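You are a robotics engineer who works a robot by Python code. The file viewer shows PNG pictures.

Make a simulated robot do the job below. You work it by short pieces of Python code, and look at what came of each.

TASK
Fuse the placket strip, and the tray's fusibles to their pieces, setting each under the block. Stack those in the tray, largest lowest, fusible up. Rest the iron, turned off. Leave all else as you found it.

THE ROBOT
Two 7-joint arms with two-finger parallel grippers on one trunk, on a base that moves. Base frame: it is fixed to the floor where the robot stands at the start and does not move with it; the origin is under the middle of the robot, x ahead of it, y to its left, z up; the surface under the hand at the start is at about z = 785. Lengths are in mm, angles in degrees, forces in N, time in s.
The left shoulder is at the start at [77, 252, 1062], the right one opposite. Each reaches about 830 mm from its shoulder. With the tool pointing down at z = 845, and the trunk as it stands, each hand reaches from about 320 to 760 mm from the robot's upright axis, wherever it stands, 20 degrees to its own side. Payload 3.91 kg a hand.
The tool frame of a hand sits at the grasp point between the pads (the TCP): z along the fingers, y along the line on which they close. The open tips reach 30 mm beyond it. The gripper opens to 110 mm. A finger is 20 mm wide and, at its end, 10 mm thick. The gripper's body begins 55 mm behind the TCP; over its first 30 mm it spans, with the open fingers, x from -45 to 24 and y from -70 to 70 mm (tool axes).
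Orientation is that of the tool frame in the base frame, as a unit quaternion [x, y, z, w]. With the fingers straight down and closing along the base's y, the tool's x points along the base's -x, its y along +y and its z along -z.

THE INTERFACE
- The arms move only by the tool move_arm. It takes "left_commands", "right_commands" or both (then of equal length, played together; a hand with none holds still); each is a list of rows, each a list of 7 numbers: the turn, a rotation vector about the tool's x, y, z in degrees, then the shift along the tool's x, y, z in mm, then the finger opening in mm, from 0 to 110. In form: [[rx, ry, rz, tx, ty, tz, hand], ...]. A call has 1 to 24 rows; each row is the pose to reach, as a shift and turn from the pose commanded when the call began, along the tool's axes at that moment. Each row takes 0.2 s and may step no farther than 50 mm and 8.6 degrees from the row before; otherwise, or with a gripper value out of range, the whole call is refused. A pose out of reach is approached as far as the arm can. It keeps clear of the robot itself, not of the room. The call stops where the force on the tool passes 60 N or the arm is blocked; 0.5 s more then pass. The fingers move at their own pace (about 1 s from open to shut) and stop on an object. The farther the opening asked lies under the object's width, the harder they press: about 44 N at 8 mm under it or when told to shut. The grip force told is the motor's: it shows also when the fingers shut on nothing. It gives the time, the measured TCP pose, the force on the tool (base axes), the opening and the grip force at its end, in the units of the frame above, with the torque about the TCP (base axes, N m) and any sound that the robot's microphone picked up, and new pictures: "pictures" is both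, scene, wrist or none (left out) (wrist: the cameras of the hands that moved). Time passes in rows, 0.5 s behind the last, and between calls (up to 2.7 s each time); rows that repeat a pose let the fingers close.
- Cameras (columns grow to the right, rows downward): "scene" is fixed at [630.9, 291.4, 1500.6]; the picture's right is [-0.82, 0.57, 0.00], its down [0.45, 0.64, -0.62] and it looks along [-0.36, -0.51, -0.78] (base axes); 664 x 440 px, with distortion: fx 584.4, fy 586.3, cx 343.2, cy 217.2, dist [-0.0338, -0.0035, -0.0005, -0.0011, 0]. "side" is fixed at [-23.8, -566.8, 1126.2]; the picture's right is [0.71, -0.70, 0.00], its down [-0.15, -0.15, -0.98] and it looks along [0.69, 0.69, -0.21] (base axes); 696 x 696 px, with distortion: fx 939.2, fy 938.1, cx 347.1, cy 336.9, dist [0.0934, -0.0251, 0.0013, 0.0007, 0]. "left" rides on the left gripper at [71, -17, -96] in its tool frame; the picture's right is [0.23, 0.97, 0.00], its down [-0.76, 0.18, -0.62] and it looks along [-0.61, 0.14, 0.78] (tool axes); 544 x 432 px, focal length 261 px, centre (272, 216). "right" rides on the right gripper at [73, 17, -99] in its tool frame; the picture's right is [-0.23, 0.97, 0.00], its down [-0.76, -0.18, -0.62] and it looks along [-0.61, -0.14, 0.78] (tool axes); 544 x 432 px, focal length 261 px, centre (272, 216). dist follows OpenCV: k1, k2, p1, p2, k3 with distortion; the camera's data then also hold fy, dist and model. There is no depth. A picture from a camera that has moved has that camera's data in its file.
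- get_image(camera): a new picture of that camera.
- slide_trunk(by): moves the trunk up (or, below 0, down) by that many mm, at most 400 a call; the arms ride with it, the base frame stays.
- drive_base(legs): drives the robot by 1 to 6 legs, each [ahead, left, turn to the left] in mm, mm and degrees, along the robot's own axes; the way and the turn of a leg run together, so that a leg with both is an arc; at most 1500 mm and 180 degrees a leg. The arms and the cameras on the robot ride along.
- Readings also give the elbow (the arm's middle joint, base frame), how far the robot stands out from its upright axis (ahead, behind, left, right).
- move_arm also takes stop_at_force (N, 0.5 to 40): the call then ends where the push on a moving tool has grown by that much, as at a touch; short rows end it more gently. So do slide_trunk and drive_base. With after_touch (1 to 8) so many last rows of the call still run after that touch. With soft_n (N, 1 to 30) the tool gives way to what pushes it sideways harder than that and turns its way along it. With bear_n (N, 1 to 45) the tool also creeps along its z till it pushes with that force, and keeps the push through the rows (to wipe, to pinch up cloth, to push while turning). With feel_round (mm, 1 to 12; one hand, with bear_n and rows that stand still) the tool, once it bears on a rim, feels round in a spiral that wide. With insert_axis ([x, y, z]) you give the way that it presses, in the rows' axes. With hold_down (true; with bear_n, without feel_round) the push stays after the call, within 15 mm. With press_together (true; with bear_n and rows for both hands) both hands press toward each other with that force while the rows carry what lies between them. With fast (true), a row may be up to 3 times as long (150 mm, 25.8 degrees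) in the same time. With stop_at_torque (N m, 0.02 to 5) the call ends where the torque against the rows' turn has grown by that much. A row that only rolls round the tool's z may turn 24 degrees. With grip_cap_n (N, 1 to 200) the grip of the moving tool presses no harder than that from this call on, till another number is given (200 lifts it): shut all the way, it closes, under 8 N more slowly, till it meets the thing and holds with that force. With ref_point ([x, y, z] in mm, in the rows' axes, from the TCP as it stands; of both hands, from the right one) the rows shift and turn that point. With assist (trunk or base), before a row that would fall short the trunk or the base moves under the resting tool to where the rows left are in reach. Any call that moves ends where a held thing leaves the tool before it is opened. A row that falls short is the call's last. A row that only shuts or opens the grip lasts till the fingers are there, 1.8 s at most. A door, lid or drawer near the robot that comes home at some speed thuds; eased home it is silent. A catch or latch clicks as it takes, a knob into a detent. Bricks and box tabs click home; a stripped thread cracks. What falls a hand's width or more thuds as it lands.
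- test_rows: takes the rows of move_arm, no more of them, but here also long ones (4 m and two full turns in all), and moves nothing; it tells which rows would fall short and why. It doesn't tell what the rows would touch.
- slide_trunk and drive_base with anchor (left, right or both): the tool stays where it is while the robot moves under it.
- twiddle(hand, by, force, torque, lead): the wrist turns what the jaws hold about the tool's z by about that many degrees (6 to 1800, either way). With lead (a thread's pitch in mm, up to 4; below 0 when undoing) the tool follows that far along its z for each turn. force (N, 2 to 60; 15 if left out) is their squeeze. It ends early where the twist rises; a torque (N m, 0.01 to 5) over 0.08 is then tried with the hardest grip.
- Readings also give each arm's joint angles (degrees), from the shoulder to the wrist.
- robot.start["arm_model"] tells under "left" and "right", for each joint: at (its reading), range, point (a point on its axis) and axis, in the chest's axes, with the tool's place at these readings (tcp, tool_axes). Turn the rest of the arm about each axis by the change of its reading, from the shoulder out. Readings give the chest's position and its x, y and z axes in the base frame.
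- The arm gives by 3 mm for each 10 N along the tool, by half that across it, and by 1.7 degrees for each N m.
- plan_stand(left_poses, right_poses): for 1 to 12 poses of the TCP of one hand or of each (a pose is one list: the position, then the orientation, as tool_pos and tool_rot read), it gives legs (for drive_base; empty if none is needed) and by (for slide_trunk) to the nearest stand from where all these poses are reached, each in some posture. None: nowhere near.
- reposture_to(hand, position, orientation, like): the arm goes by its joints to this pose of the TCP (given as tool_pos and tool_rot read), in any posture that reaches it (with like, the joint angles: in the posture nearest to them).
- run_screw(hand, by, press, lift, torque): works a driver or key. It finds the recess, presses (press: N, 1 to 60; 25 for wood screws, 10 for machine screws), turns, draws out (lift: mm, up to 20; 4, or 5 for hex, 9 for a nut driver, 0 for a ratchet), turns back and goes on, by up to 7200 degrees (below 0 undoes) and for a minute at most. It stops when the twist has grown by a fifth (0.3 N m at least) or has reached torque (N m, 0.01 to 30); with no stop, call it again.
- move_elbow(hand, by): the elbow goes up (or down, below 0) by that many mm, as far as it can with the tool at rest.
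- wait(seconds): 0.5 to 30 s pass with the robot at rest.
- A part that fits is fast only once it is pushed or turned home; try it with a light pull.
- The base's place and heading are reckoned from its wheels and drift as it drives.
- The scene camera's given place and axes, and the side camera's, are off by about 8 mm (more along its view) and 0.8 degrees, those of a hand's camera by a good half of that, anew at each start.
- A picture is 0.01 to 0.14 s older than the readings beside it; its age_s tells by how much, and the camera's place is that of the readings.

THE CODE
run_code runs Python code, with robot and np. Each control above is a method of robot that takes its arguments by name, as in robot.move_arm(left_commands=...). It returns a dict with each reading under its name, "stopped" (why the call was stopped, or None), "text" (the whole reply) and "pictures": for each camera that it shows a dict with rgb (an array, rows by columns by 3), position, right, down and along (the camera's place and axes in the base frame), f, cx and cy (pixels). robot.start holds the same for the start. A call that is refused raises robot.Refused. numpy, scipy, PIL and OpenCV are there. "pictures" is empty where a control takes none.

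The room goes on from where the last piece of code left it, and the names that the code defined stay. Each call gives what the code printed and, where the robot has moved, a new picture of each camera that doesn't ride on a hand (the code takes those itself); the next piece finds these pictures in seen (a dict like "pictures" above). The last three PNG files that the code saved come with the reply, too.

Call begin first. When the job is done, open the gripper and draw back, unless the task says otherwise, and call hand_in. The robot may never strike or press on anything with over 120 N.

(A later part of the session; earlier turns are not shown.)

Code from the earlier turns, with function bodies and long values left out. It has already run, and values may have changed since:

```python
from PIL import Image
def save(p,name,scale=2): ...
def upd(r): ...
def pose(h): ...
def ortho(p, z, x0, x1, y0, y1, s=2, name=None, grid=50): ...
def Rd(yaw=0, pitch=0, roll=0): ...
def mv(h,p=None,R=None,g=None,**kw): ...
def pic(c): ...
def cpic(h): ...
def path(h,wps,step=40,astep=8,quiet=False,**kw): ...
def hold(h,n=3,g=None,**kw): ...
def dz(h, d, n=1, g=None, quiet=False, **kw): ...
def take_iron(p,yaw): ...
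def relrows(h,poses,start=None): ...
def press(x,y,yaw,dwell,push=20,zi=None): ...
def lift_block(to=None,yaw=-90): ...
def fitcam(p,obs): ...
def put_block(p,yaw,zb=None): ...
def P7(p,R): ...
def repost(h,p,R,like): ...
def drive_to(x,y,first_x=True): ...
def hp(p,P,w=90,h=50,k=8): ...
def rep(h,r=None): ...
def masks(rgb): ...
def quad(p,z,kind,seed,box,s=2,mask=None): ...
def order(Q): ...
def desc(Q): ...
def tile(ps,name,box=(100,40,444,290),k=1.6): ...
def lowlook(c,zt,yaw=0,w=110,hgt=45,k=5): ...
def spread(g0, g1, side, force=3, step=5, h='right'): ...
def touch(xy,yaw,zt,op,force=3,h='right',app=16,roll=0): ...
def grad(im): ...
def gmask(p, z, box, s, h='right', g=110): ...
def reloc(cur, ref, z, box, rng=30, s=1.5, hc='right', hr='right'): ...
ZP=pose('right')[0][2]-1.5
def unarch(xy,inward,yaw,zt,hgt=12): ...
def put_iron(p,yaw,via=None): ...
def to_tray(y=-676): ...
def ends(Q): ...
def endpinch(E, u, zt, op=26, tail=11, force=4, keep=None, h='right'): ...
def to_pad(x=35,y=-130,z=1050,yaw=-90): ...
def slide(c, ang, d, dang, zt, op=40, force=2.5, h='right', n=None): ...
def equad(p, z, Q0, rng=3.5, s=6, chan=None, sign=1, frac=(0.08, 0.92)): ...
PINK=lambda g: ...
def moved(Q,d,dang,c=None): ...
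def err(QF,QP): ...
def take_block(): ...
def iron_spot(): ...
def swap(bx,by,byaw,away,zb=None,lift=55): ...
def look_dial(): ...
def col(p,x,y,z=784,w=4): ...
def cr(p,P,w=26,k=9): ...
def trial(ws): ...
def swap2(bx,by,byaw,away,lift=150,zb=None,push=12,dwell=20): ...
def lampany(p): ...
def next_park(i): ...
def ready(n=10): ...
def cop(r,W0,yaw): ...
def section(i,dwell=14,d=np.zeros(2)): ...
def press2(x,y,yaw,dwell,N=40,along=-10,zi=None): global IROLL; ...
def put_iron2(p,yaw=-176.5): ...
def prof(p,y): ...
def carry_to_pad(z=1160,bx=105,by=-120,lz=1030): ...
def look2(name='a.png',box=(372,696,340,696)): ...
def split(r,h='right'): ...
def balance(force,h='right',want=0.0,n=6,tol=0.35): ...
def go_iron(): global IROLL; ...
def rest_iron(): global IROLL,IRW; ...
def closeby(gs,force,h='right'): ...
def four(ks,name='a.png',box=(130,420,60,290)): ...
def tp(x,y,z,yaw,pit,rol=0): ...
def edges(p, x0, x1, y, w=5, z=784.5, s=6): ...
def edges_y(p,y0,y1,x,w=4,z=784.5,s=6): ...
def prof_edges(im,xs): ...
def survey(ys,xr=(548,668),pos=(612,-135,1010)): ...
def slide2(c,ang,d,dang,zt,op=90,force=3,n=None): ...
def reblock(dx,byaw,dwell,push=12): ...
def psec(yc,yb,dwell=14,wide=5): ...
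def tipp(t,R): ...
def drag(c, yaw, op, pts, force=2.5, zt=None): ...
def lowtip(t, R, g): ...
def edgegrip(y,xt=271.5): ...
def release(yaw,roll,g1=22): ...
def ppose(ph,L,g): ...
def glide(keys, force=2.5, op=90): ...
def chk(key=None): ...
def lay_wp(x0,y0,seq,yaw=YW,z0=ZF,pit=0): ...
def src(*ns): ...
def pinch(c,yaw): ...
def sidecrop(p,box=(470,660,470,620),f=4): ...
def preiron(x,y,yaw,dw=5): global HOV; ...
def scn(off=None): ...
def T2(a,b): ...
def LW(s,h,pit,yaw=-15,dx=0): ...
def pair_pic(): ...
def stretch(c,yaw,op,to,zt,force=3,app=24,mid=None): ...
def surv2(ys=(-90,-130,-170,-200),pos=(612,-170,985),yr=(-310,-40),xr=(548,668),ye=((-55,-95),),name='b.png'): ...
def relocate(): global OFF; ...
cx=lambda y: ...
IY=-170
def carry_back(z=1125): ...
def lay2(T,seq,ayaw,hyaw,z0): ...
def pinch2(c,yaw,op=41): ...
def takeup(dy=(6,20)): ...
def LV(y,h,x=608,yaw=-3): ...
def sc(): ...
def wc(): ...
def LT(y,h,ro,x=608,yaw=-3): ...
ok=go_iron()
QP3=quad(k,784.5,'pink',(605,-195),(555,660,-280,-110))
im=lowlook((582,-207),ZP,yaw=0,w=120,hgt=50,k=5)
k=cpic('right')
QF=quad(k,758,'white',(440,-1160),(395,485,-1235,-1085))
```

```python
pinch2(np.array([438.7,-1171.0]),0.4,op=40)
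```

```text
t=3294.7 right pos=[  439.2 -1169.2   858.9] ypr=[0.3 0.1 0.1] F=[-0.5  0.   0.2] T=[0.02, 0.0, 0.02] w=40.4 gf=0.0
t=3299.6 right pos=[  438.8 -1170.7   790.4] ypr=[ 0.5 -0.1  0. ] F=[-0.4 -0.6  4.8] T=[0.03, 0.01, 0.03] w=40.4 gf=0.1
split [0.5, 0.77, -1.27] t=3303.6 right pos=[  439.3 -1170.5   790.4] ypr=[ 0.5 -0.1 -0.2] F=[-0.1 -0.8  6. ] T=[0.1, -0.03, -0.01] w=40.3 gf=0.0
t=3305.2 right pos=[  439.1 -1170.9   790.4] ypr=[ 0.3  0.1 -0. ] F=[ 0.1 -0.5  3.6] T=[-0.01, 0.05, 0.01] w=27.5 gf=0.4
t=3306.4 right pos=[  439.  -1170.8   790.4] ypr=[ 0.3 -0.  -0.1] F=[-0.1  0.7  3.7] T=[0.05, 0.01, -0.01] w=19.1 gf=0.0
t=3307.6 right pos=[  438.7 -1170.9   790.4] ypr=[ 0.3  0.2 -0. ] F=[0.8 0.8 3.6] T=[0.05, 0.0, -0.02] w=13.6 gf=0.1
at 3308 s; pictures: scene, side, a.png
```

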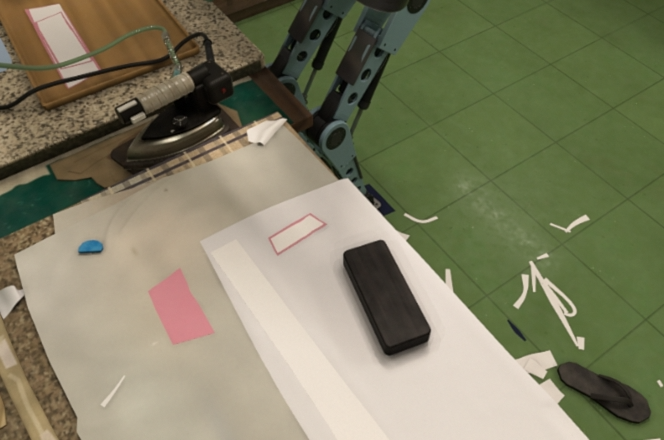

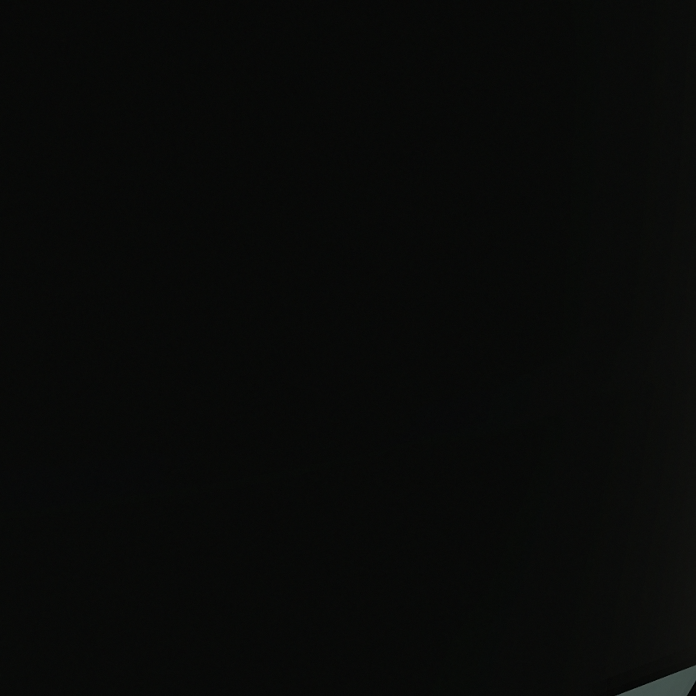

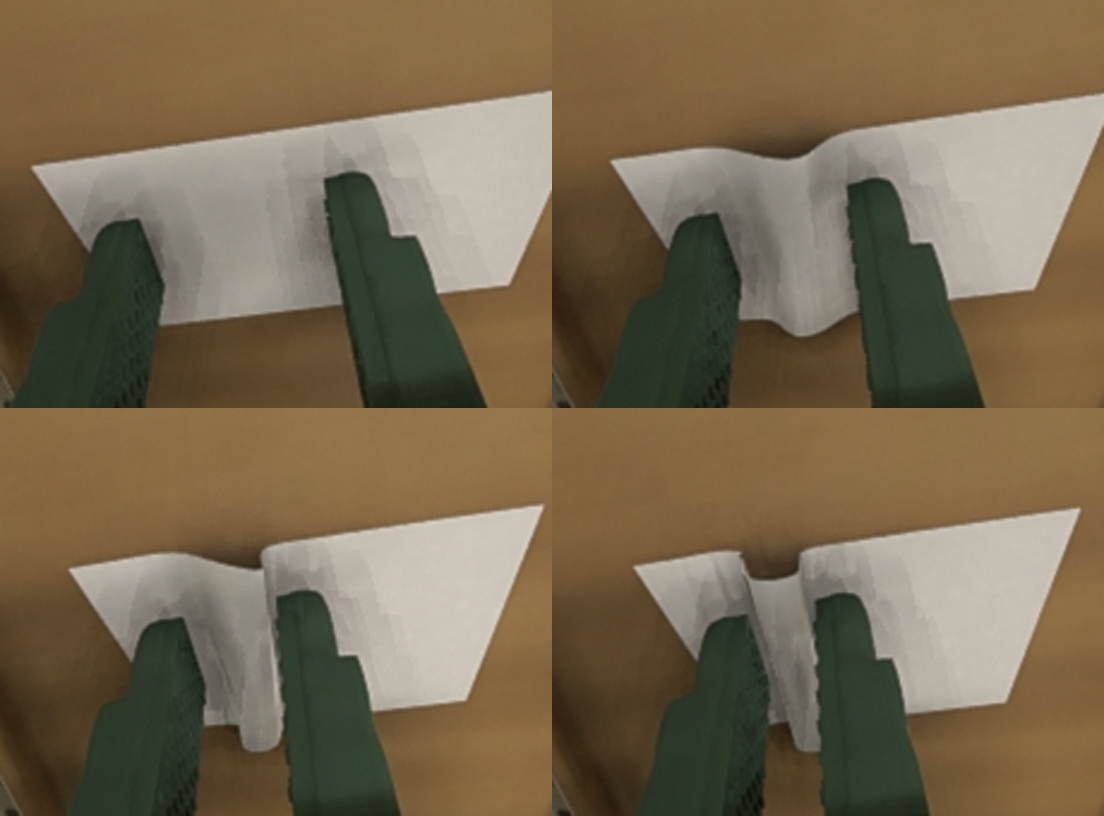

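```python
ks=takeup((0,0)); ortho(ks[1],760,400,480,-1220,-1090,s=7,name='b.png',grid=25)
```

```text
t=3308.3 right pos=[  437.9 -1171.2   793.7] ypr=[ 0.3 -0.  -0.2] F=[ 0.4 -0.9 -0.3] T=[0.0, 0.02, -0.03] w=10.0 gf=2.7
t=3309.3 right pos=[  437.9 -1170.6   793.6] ypr=[ 0.3 -0.  -0.2] F=[-0.6  0.4  0.4] T=[-0.02, -0.02, -0.02] w=7.3 gf=39.0
t=3310.3 right pos=[  440.1 -1170.8   815.4] ypr=[ 0.3 -0.  -0.2] F=[ 0.9 -0.6  0.1] T=[-0.02, 0.01, 0.0] w=7.3 gf=38.9
t=3311.8 right pos=[  436.  -1171.1   873.1] ypr=[ 0.3 -0.  -0.2] F=[-0.1  0.7  0.4] T=[-0.03, -0.02, -0.03] w=7.3 gf=38.6
at 3312 s; pictures: scene, side, a.png, b.png
```

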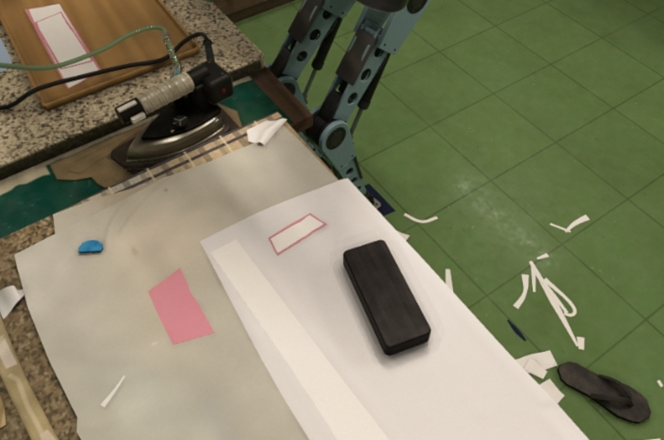

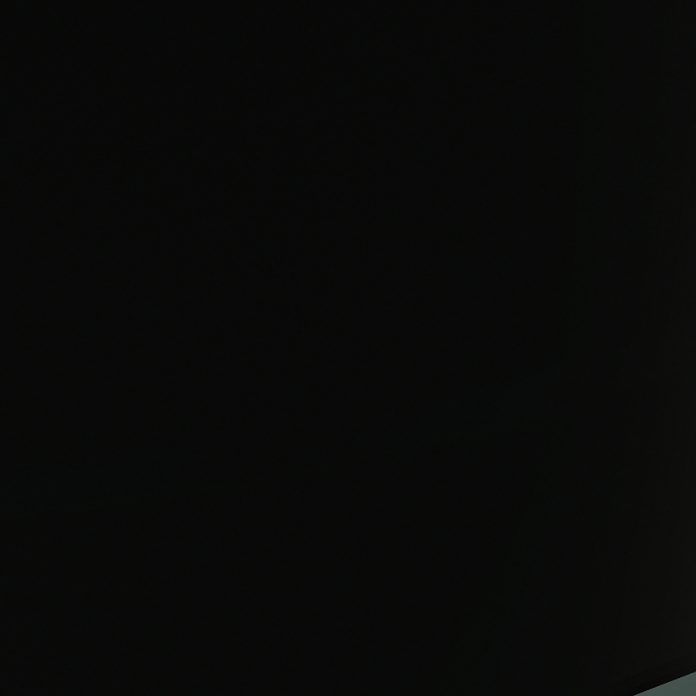

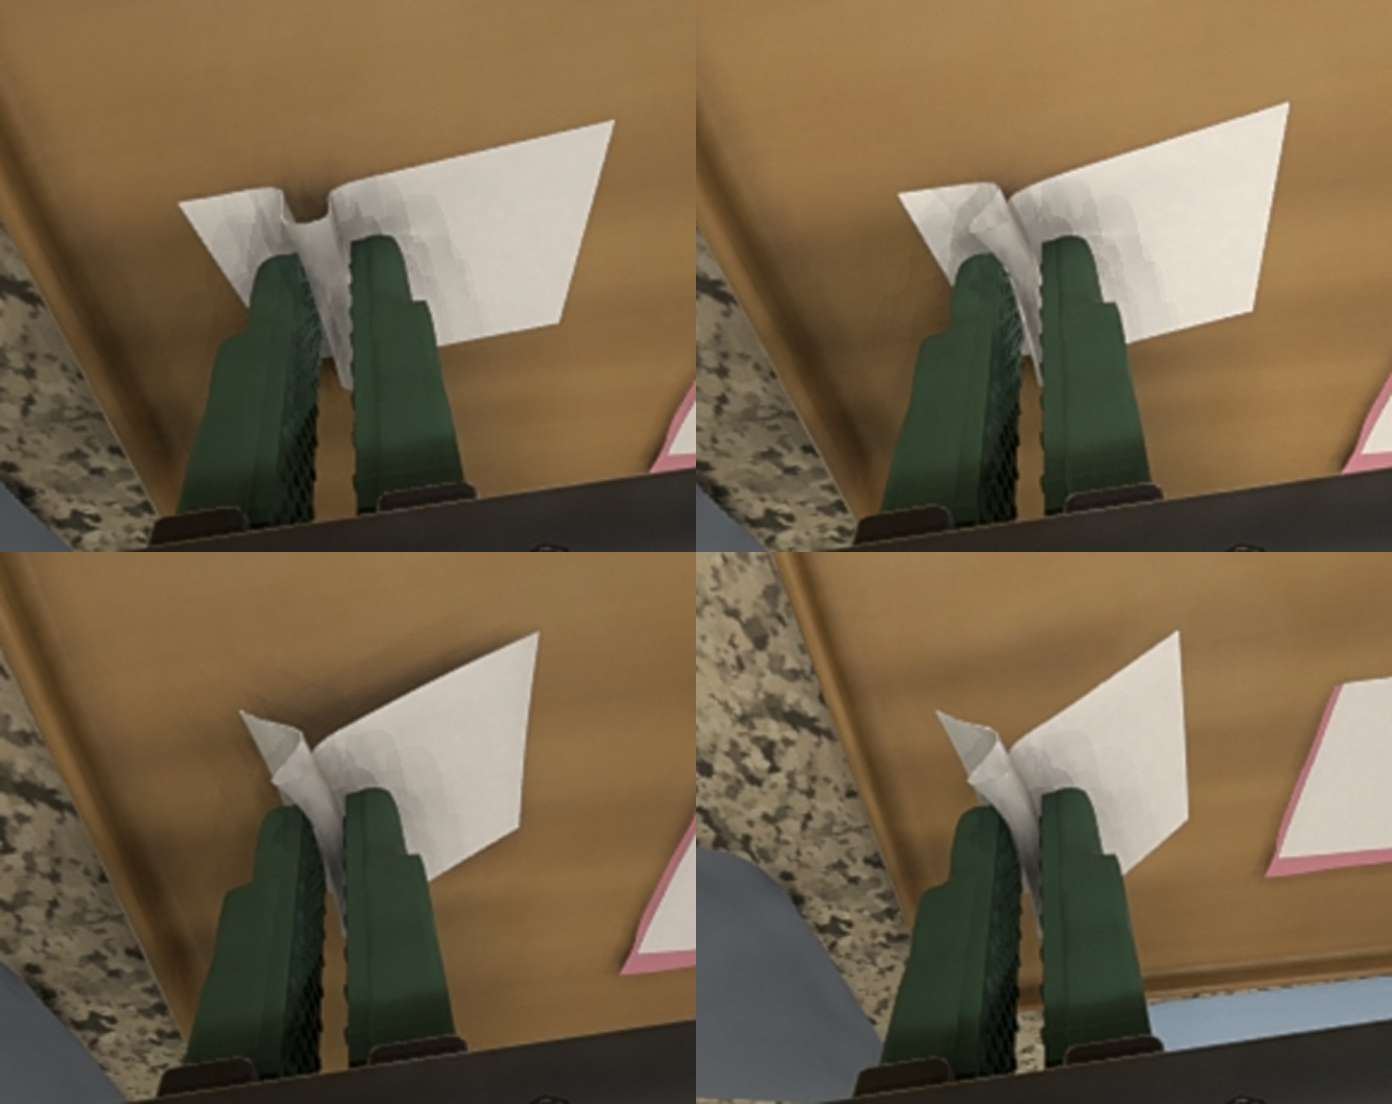

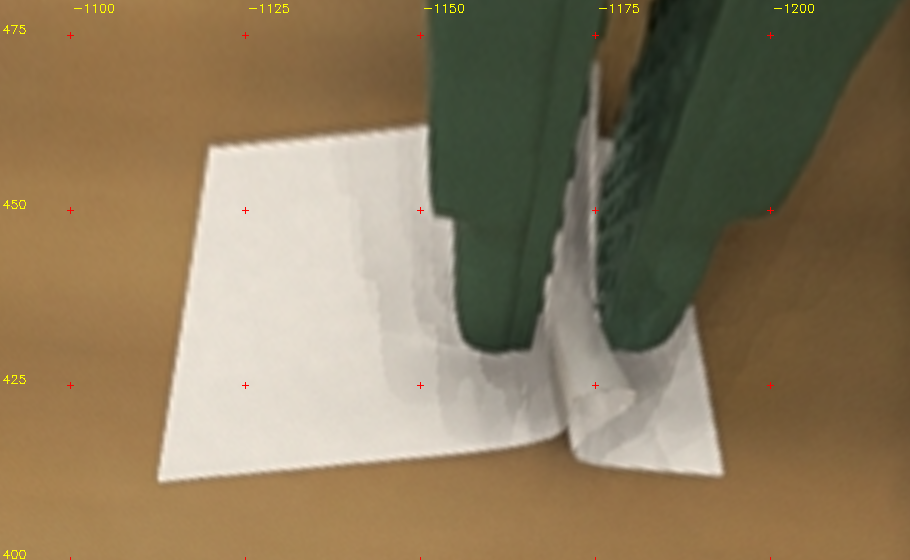

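```python
p,R=pose('right'); path('right',[([420,-1120,980],R,0),([380,-1060,1050],Rd(0),0)],step=14,quiet=True)
ok=carry_to_pad(z=1070,bx=105,by=-100)
r=mv('right',[612,-300,960],Rd(-5),step=15); robot.wait(seconds=0.6)
k=cpic('right'); save(k,'r.png',1.6); Image.fromarray(sidecrop(pic('side'),(450,696,320,620),3)).save('q.png'); ortho(k,784.5,550,670,-290,-110,s=5,name='a.png',grid=25)
```

```text
t=3318.2 right pos=[  264.4 -1046.7  1068.6] ypr=[-0.1 -0.1  0.1] F=[ 0.7 -0.1 -0.9] T=[0.03, -0.02, 0.0] w=7.3 gf=39.0
right [126.0, 67.6, -66.7, 134.0, -66.0, 109.0, -108.9] elbow [145.0, -1308.4, 1147.1] chest [-20.7, -759.0, 1124.8] base [-71.1, -757.6, -0.0]
base [-71.9, -107.6, -0.1] None
base [100.8, -103.1, -0.1] None
t=3332.0 right pos=[ 611.2 -298.7  959.6] ypr=[-4.8 -0.   0.2] F=[0.2 0.4 0.3] T=[-0.01, -0.05, 0.03] w=7.3 gf=38.7
at 3333 s; pictures: scene, side, r.png, q.png, a.png
```

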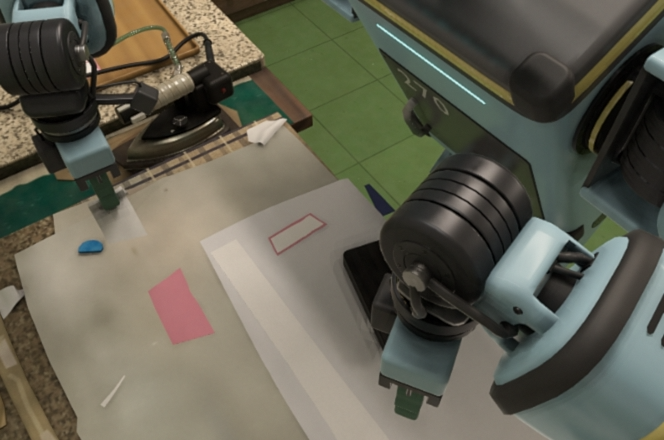

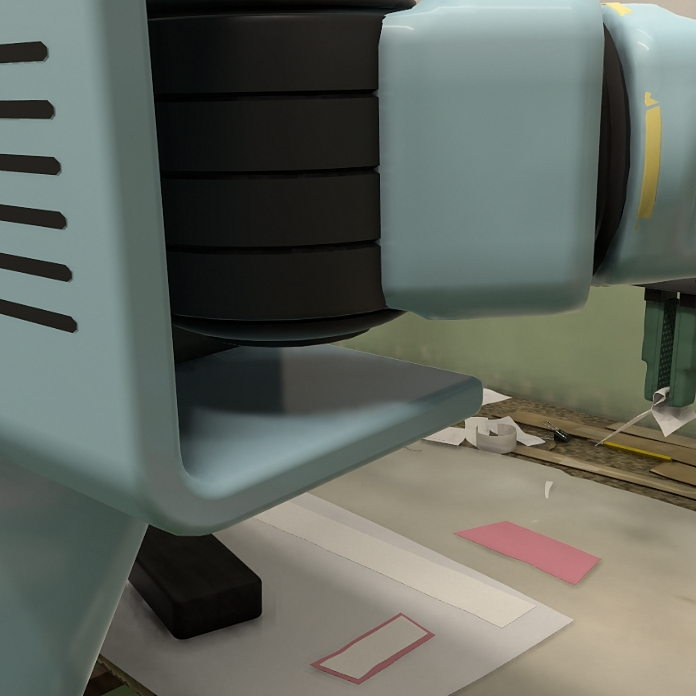

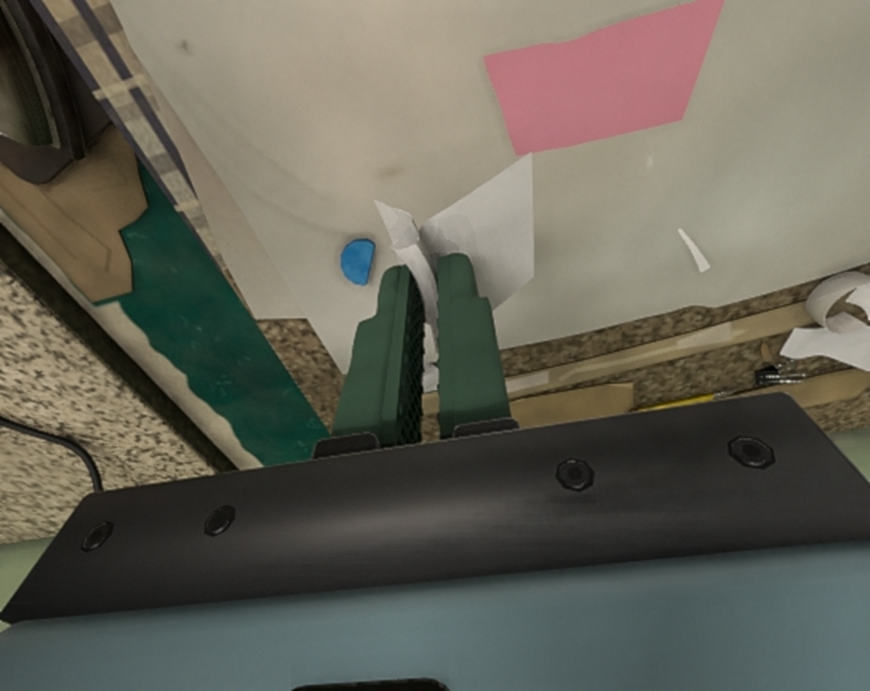

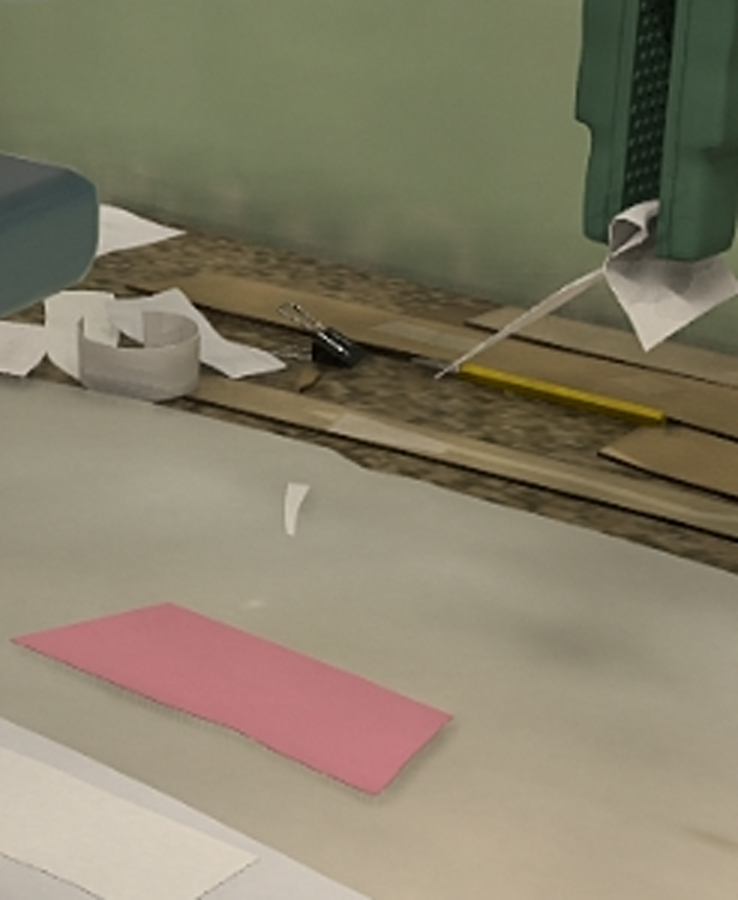

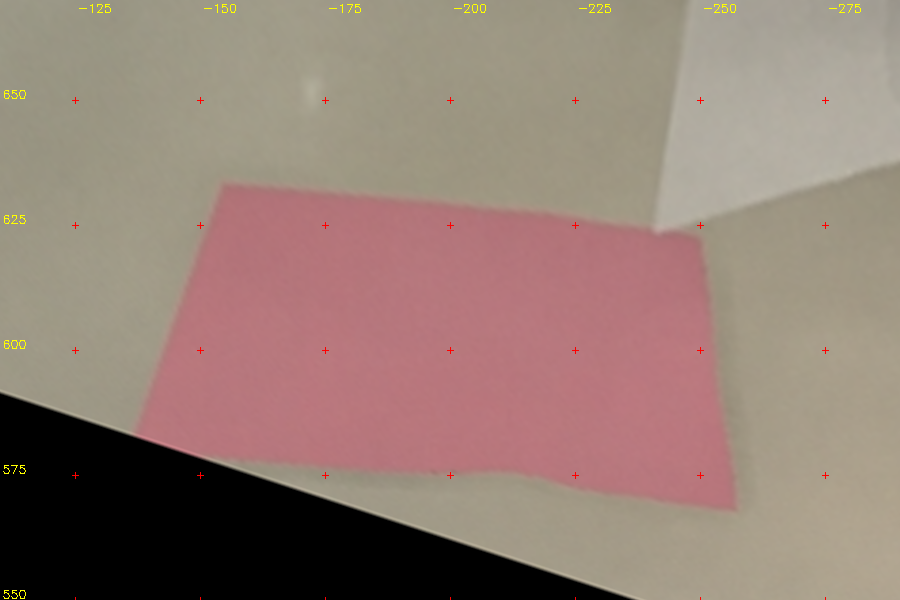

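```python
def L3(y,h): return tp(599.1+(y+201.6)*0.09,y,815.8+h,-10.2,0)+(0,)
path('right',[L3(-207,60)],step=12,quiet=True); ims=[]; a=[]
for part in [[L3(-207,30)],[L3(-207,20)],[L3(-204,11)],[L3(-201.6,4.5)]]:
    path('right',part,step=3,quiet=True); ims.append(sc()); a.append(wc())
Image.fromarray(np.vstack([np.hstack(ims[:2]),np.hstack(ims[2:])])).save('a.png'); Image.fromarray(np.vstack([np.hstack(a[:2]),np.hstack(a[2:])])).save('b.png')
```

```text
at 3341 s; pictures: scene, side, a.png, b.png
```

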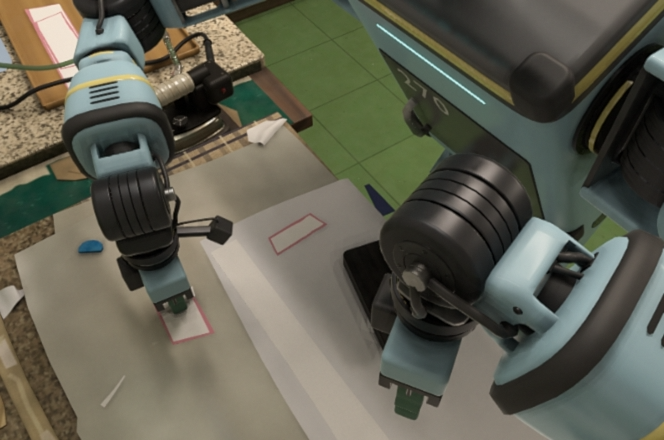

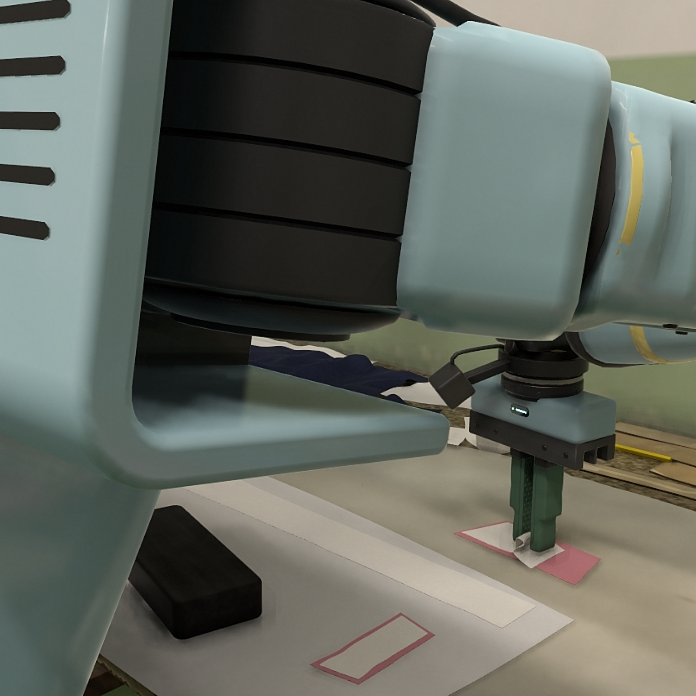

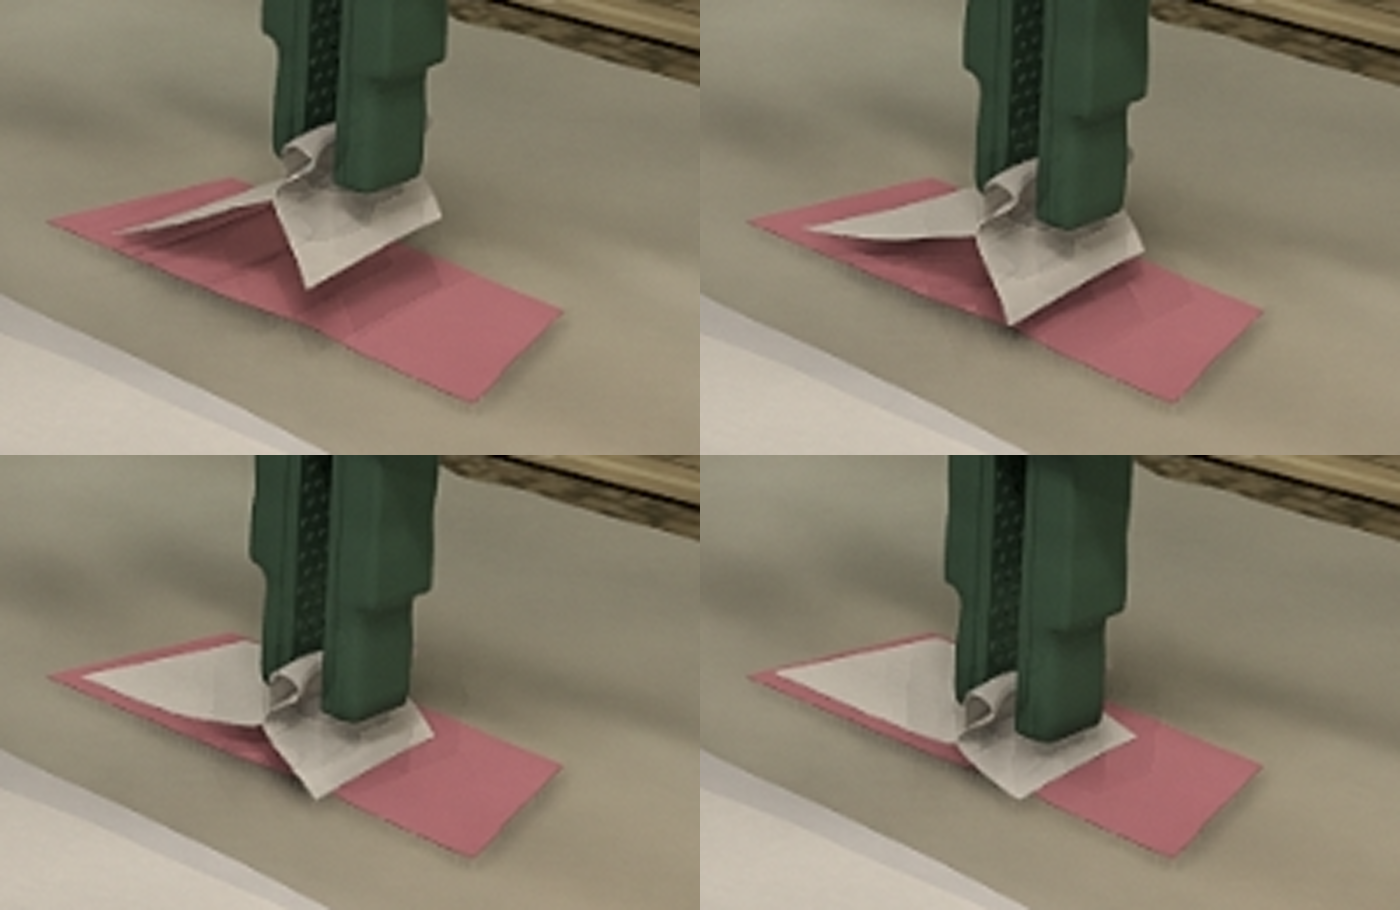

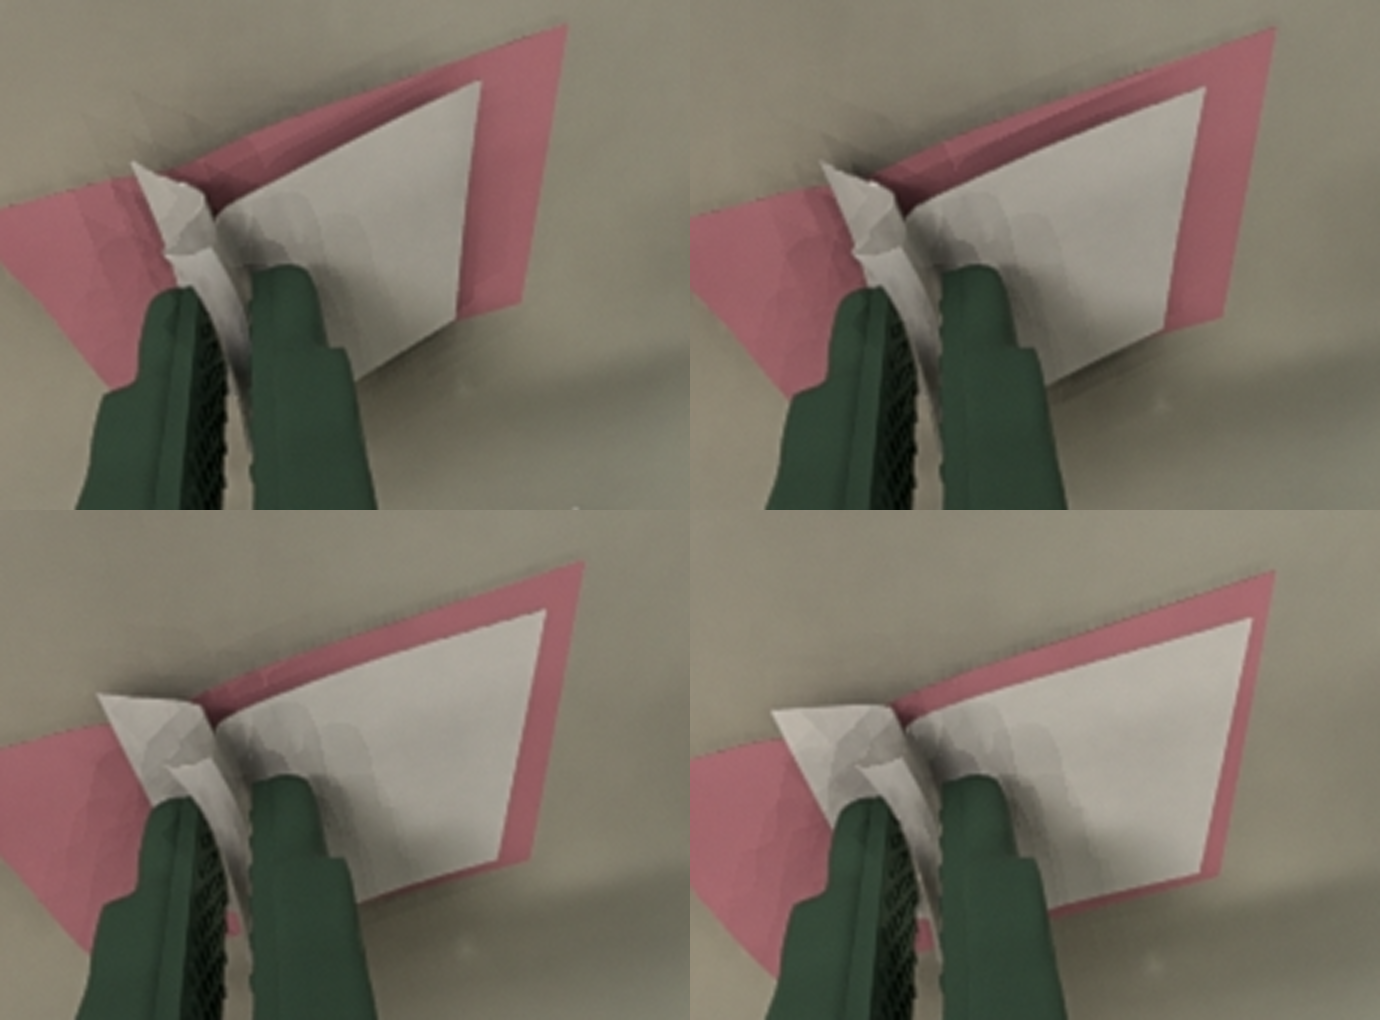

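```python
path('right',[L3(-201.2,2.5)],step=2,quiet=True)
upd(robot.move_arm(right_commands=[[0,0,0,0,0,0,0]]*3,bear_n=3)); rep('right'); a=[wc()]
spread(7,22,-1,force=3,step=4); a.append(wc())
spread(22,36,-1,force=3,step=4); a.append(wc())
dz('right',4,2,quiet=True); dz('right',30,3,quiet=True); a.append(wc())
Image.fromarray(np.vstack([np.hstack(a[:2]),np.hstack(a[2:])])).save('a.png')
def top3(name='b.png'):
    mv('right',[608,-200,930],Rd(0),110,quiet=True); k=cpic('right'); ortho(k,785,550,655,-285,-115,s=6,name=name,grid=25); Image.fromarray(sidecrop(pic('side'),(440,620,500,600),6)).save('c.png'); return k
k=top3()
```

```text
t=3342.8 right pos=[ 598.1 -201.7  815.8] ypr=[-10.3   0.2  -0.2] F=[ 0.1 -0.4  5.5] T=[-0.02, 0.05, 0.01] w=7.3 gf=38.3
t=3344.0 right pos=[ 596.9 -208.1  816.7] ypr=[-10.1   0.2  -0.1] F=[0.1 1.  1.9] T=[0.05, 0.0, -0.01] w=21.7 gf=0.6
t=3345.2 right pos=[ 595.2 -214.5  816.9] ypr=[-10.2   0.2   0.1] F=[-0.2  0.9  3.2] T=[0.01, 0.02, -0.01] w=35.9 gf=0.0
at 3348 s; pictures: scene, side, a.png, b.png, c.png
```

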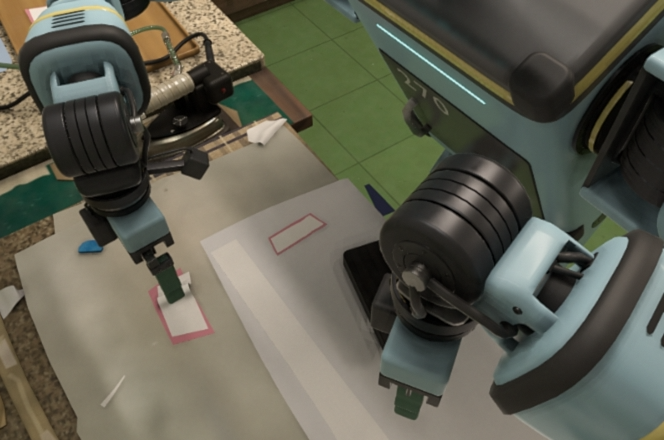

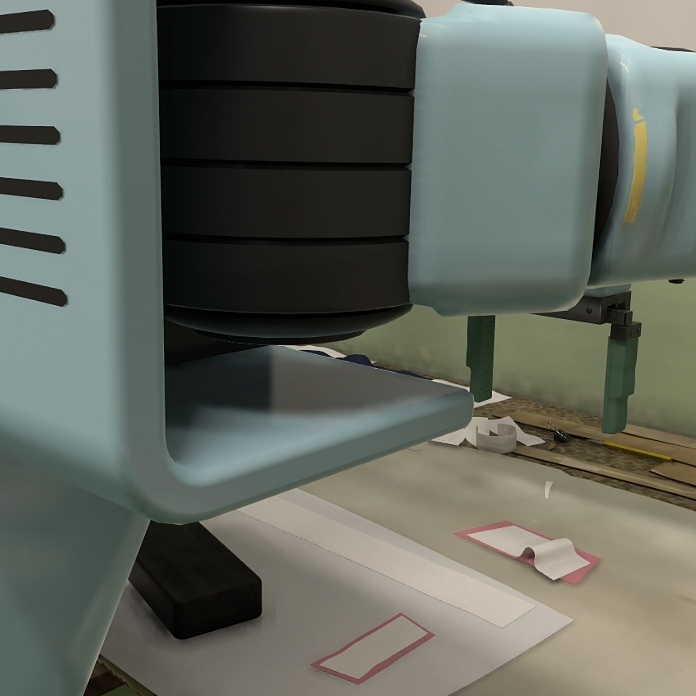

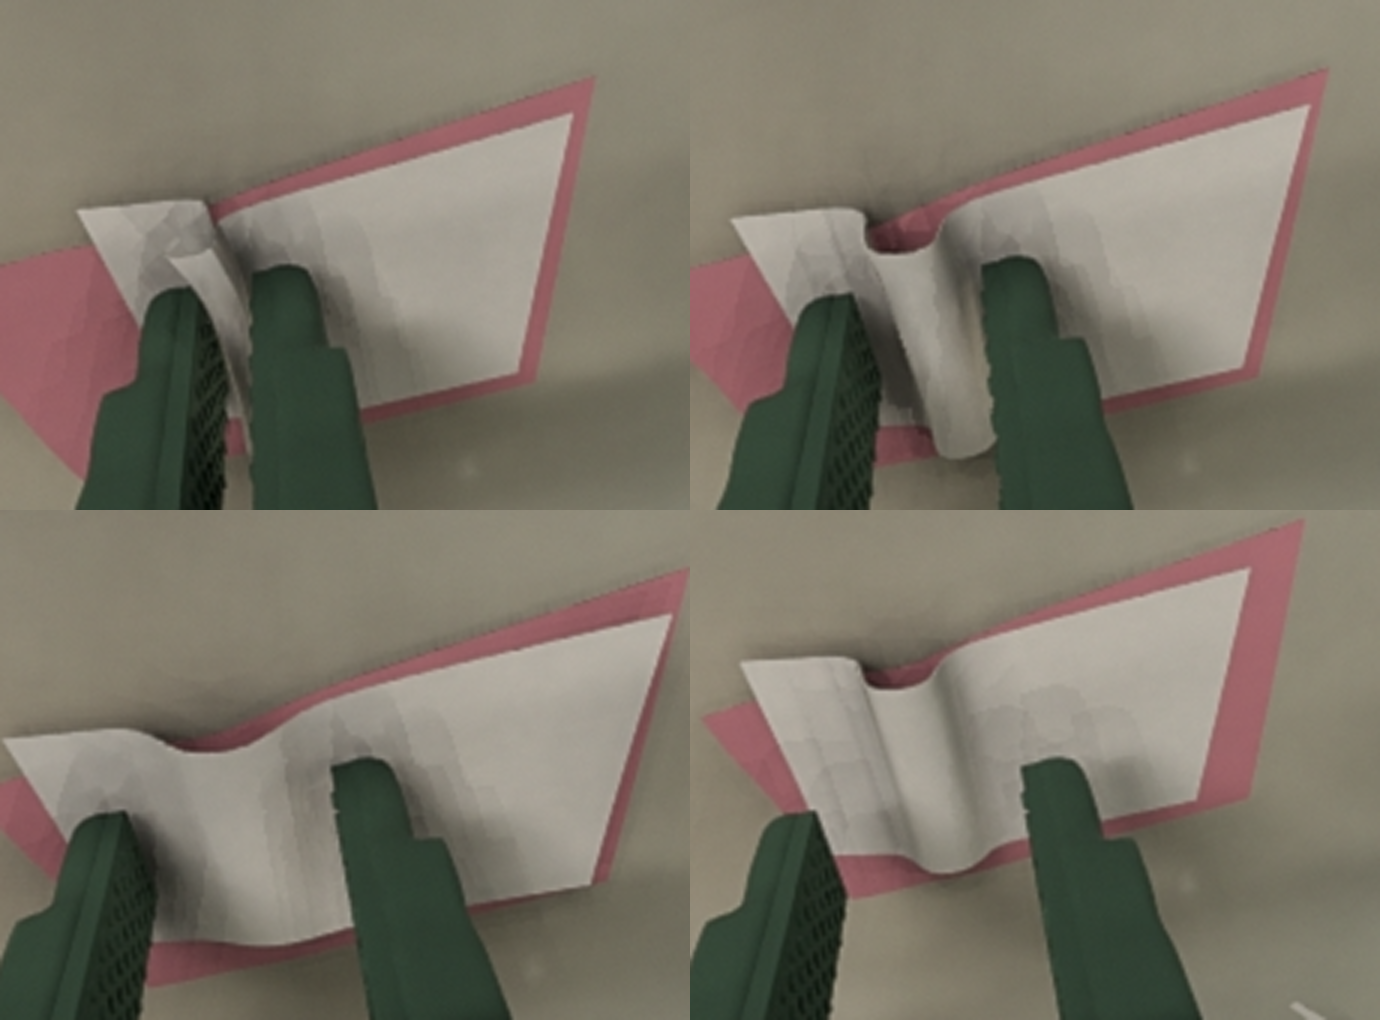

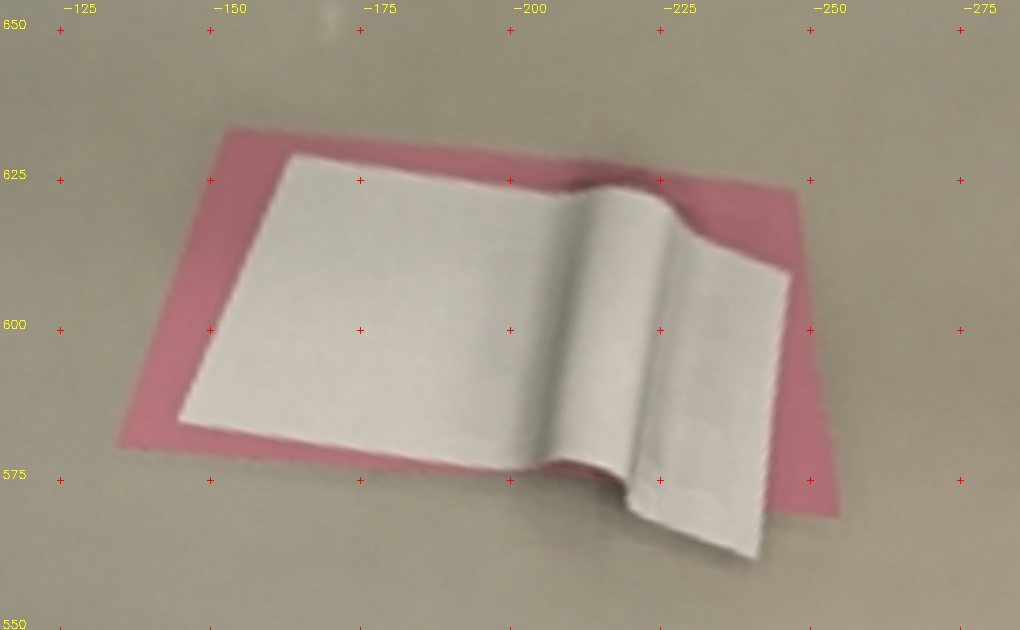

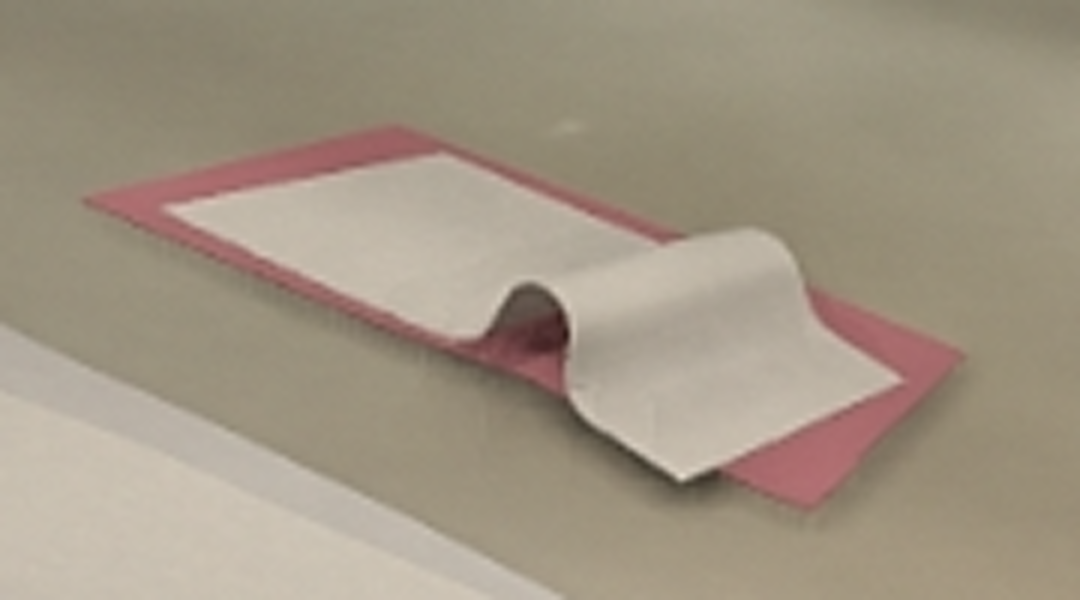

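```python
def stretch3(c,yaw,op,to,force=3.5,app=20,wait=3):
    mv('right',[c[0],c[1],ZP+55],Rd(yaw),op,quiet=True); hold('right',2,op)
    touch(c,yaw,ZP+1.5,op,2.5,app=app); a=[wc()]
    balance(force+1,tol=0.5,n=3); mid=(op+to)/2
    spread(op,mid,-1,force=force,step=4); a.append(wc())
    spread(mid,to,-1,force=force,step=3.5); upd(robot.wait(seconds=wait)); a.append(wc())
    dz('right',4,2,quiet=True); dz('right',25,2,quiet=True); a.append(wc())
    Image.fromarray(np.vstack([np.hstack(a[:2]),np.hstack(a[2:])])).save('a.png'); return top3()
k=stretch3(np.array([585,-211.5]),-4,35,54)
```

```text
t=3349.6 right pos=[ 586.2 -211.1  869. ] ypr=[-3.8  0.5 -0.1] F=[ 0.5 -0.3 -0.2] T=[0.01, 0.0, 0.02] w=34.9 gf=0.1
t=3354.5 right pos=[ 585.9 -211.   817. ] ypr=[-3.9 -0.   0. ] F=[0.6 0.4 2.6] T=[-0.06, -0.01, 0.03] w=34.9 gf=0.1
split [0.15] t=3355.5 right pos=[ 585.9 -211.   817. ] ypr=[-3.9 -0.   0. ] F=[-0.2 -1.2  4.8] T=[-0.02, 0.01, -0.03] w=34.9 gf=0.1
t=3356.8 right pos=[ 586.3 -215.2  817. ] ypr=[-3.9  0.1  0. ] F=[0.5 1.7 3.9] T=[-0.03, -0.01, 0.01] w=45.0 gf=0.2
t=3357.8 right pos=[ 584.4 -221.   815.5] ypr=[-3.9  0.1  0.1] F=[-0.4  1.3  5.2] T=[-0.05, 0.01, -0.03] w=53.7 gf=0.1
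at 3363 s; pictures: scene, side, a.png, b.png, c.png
```

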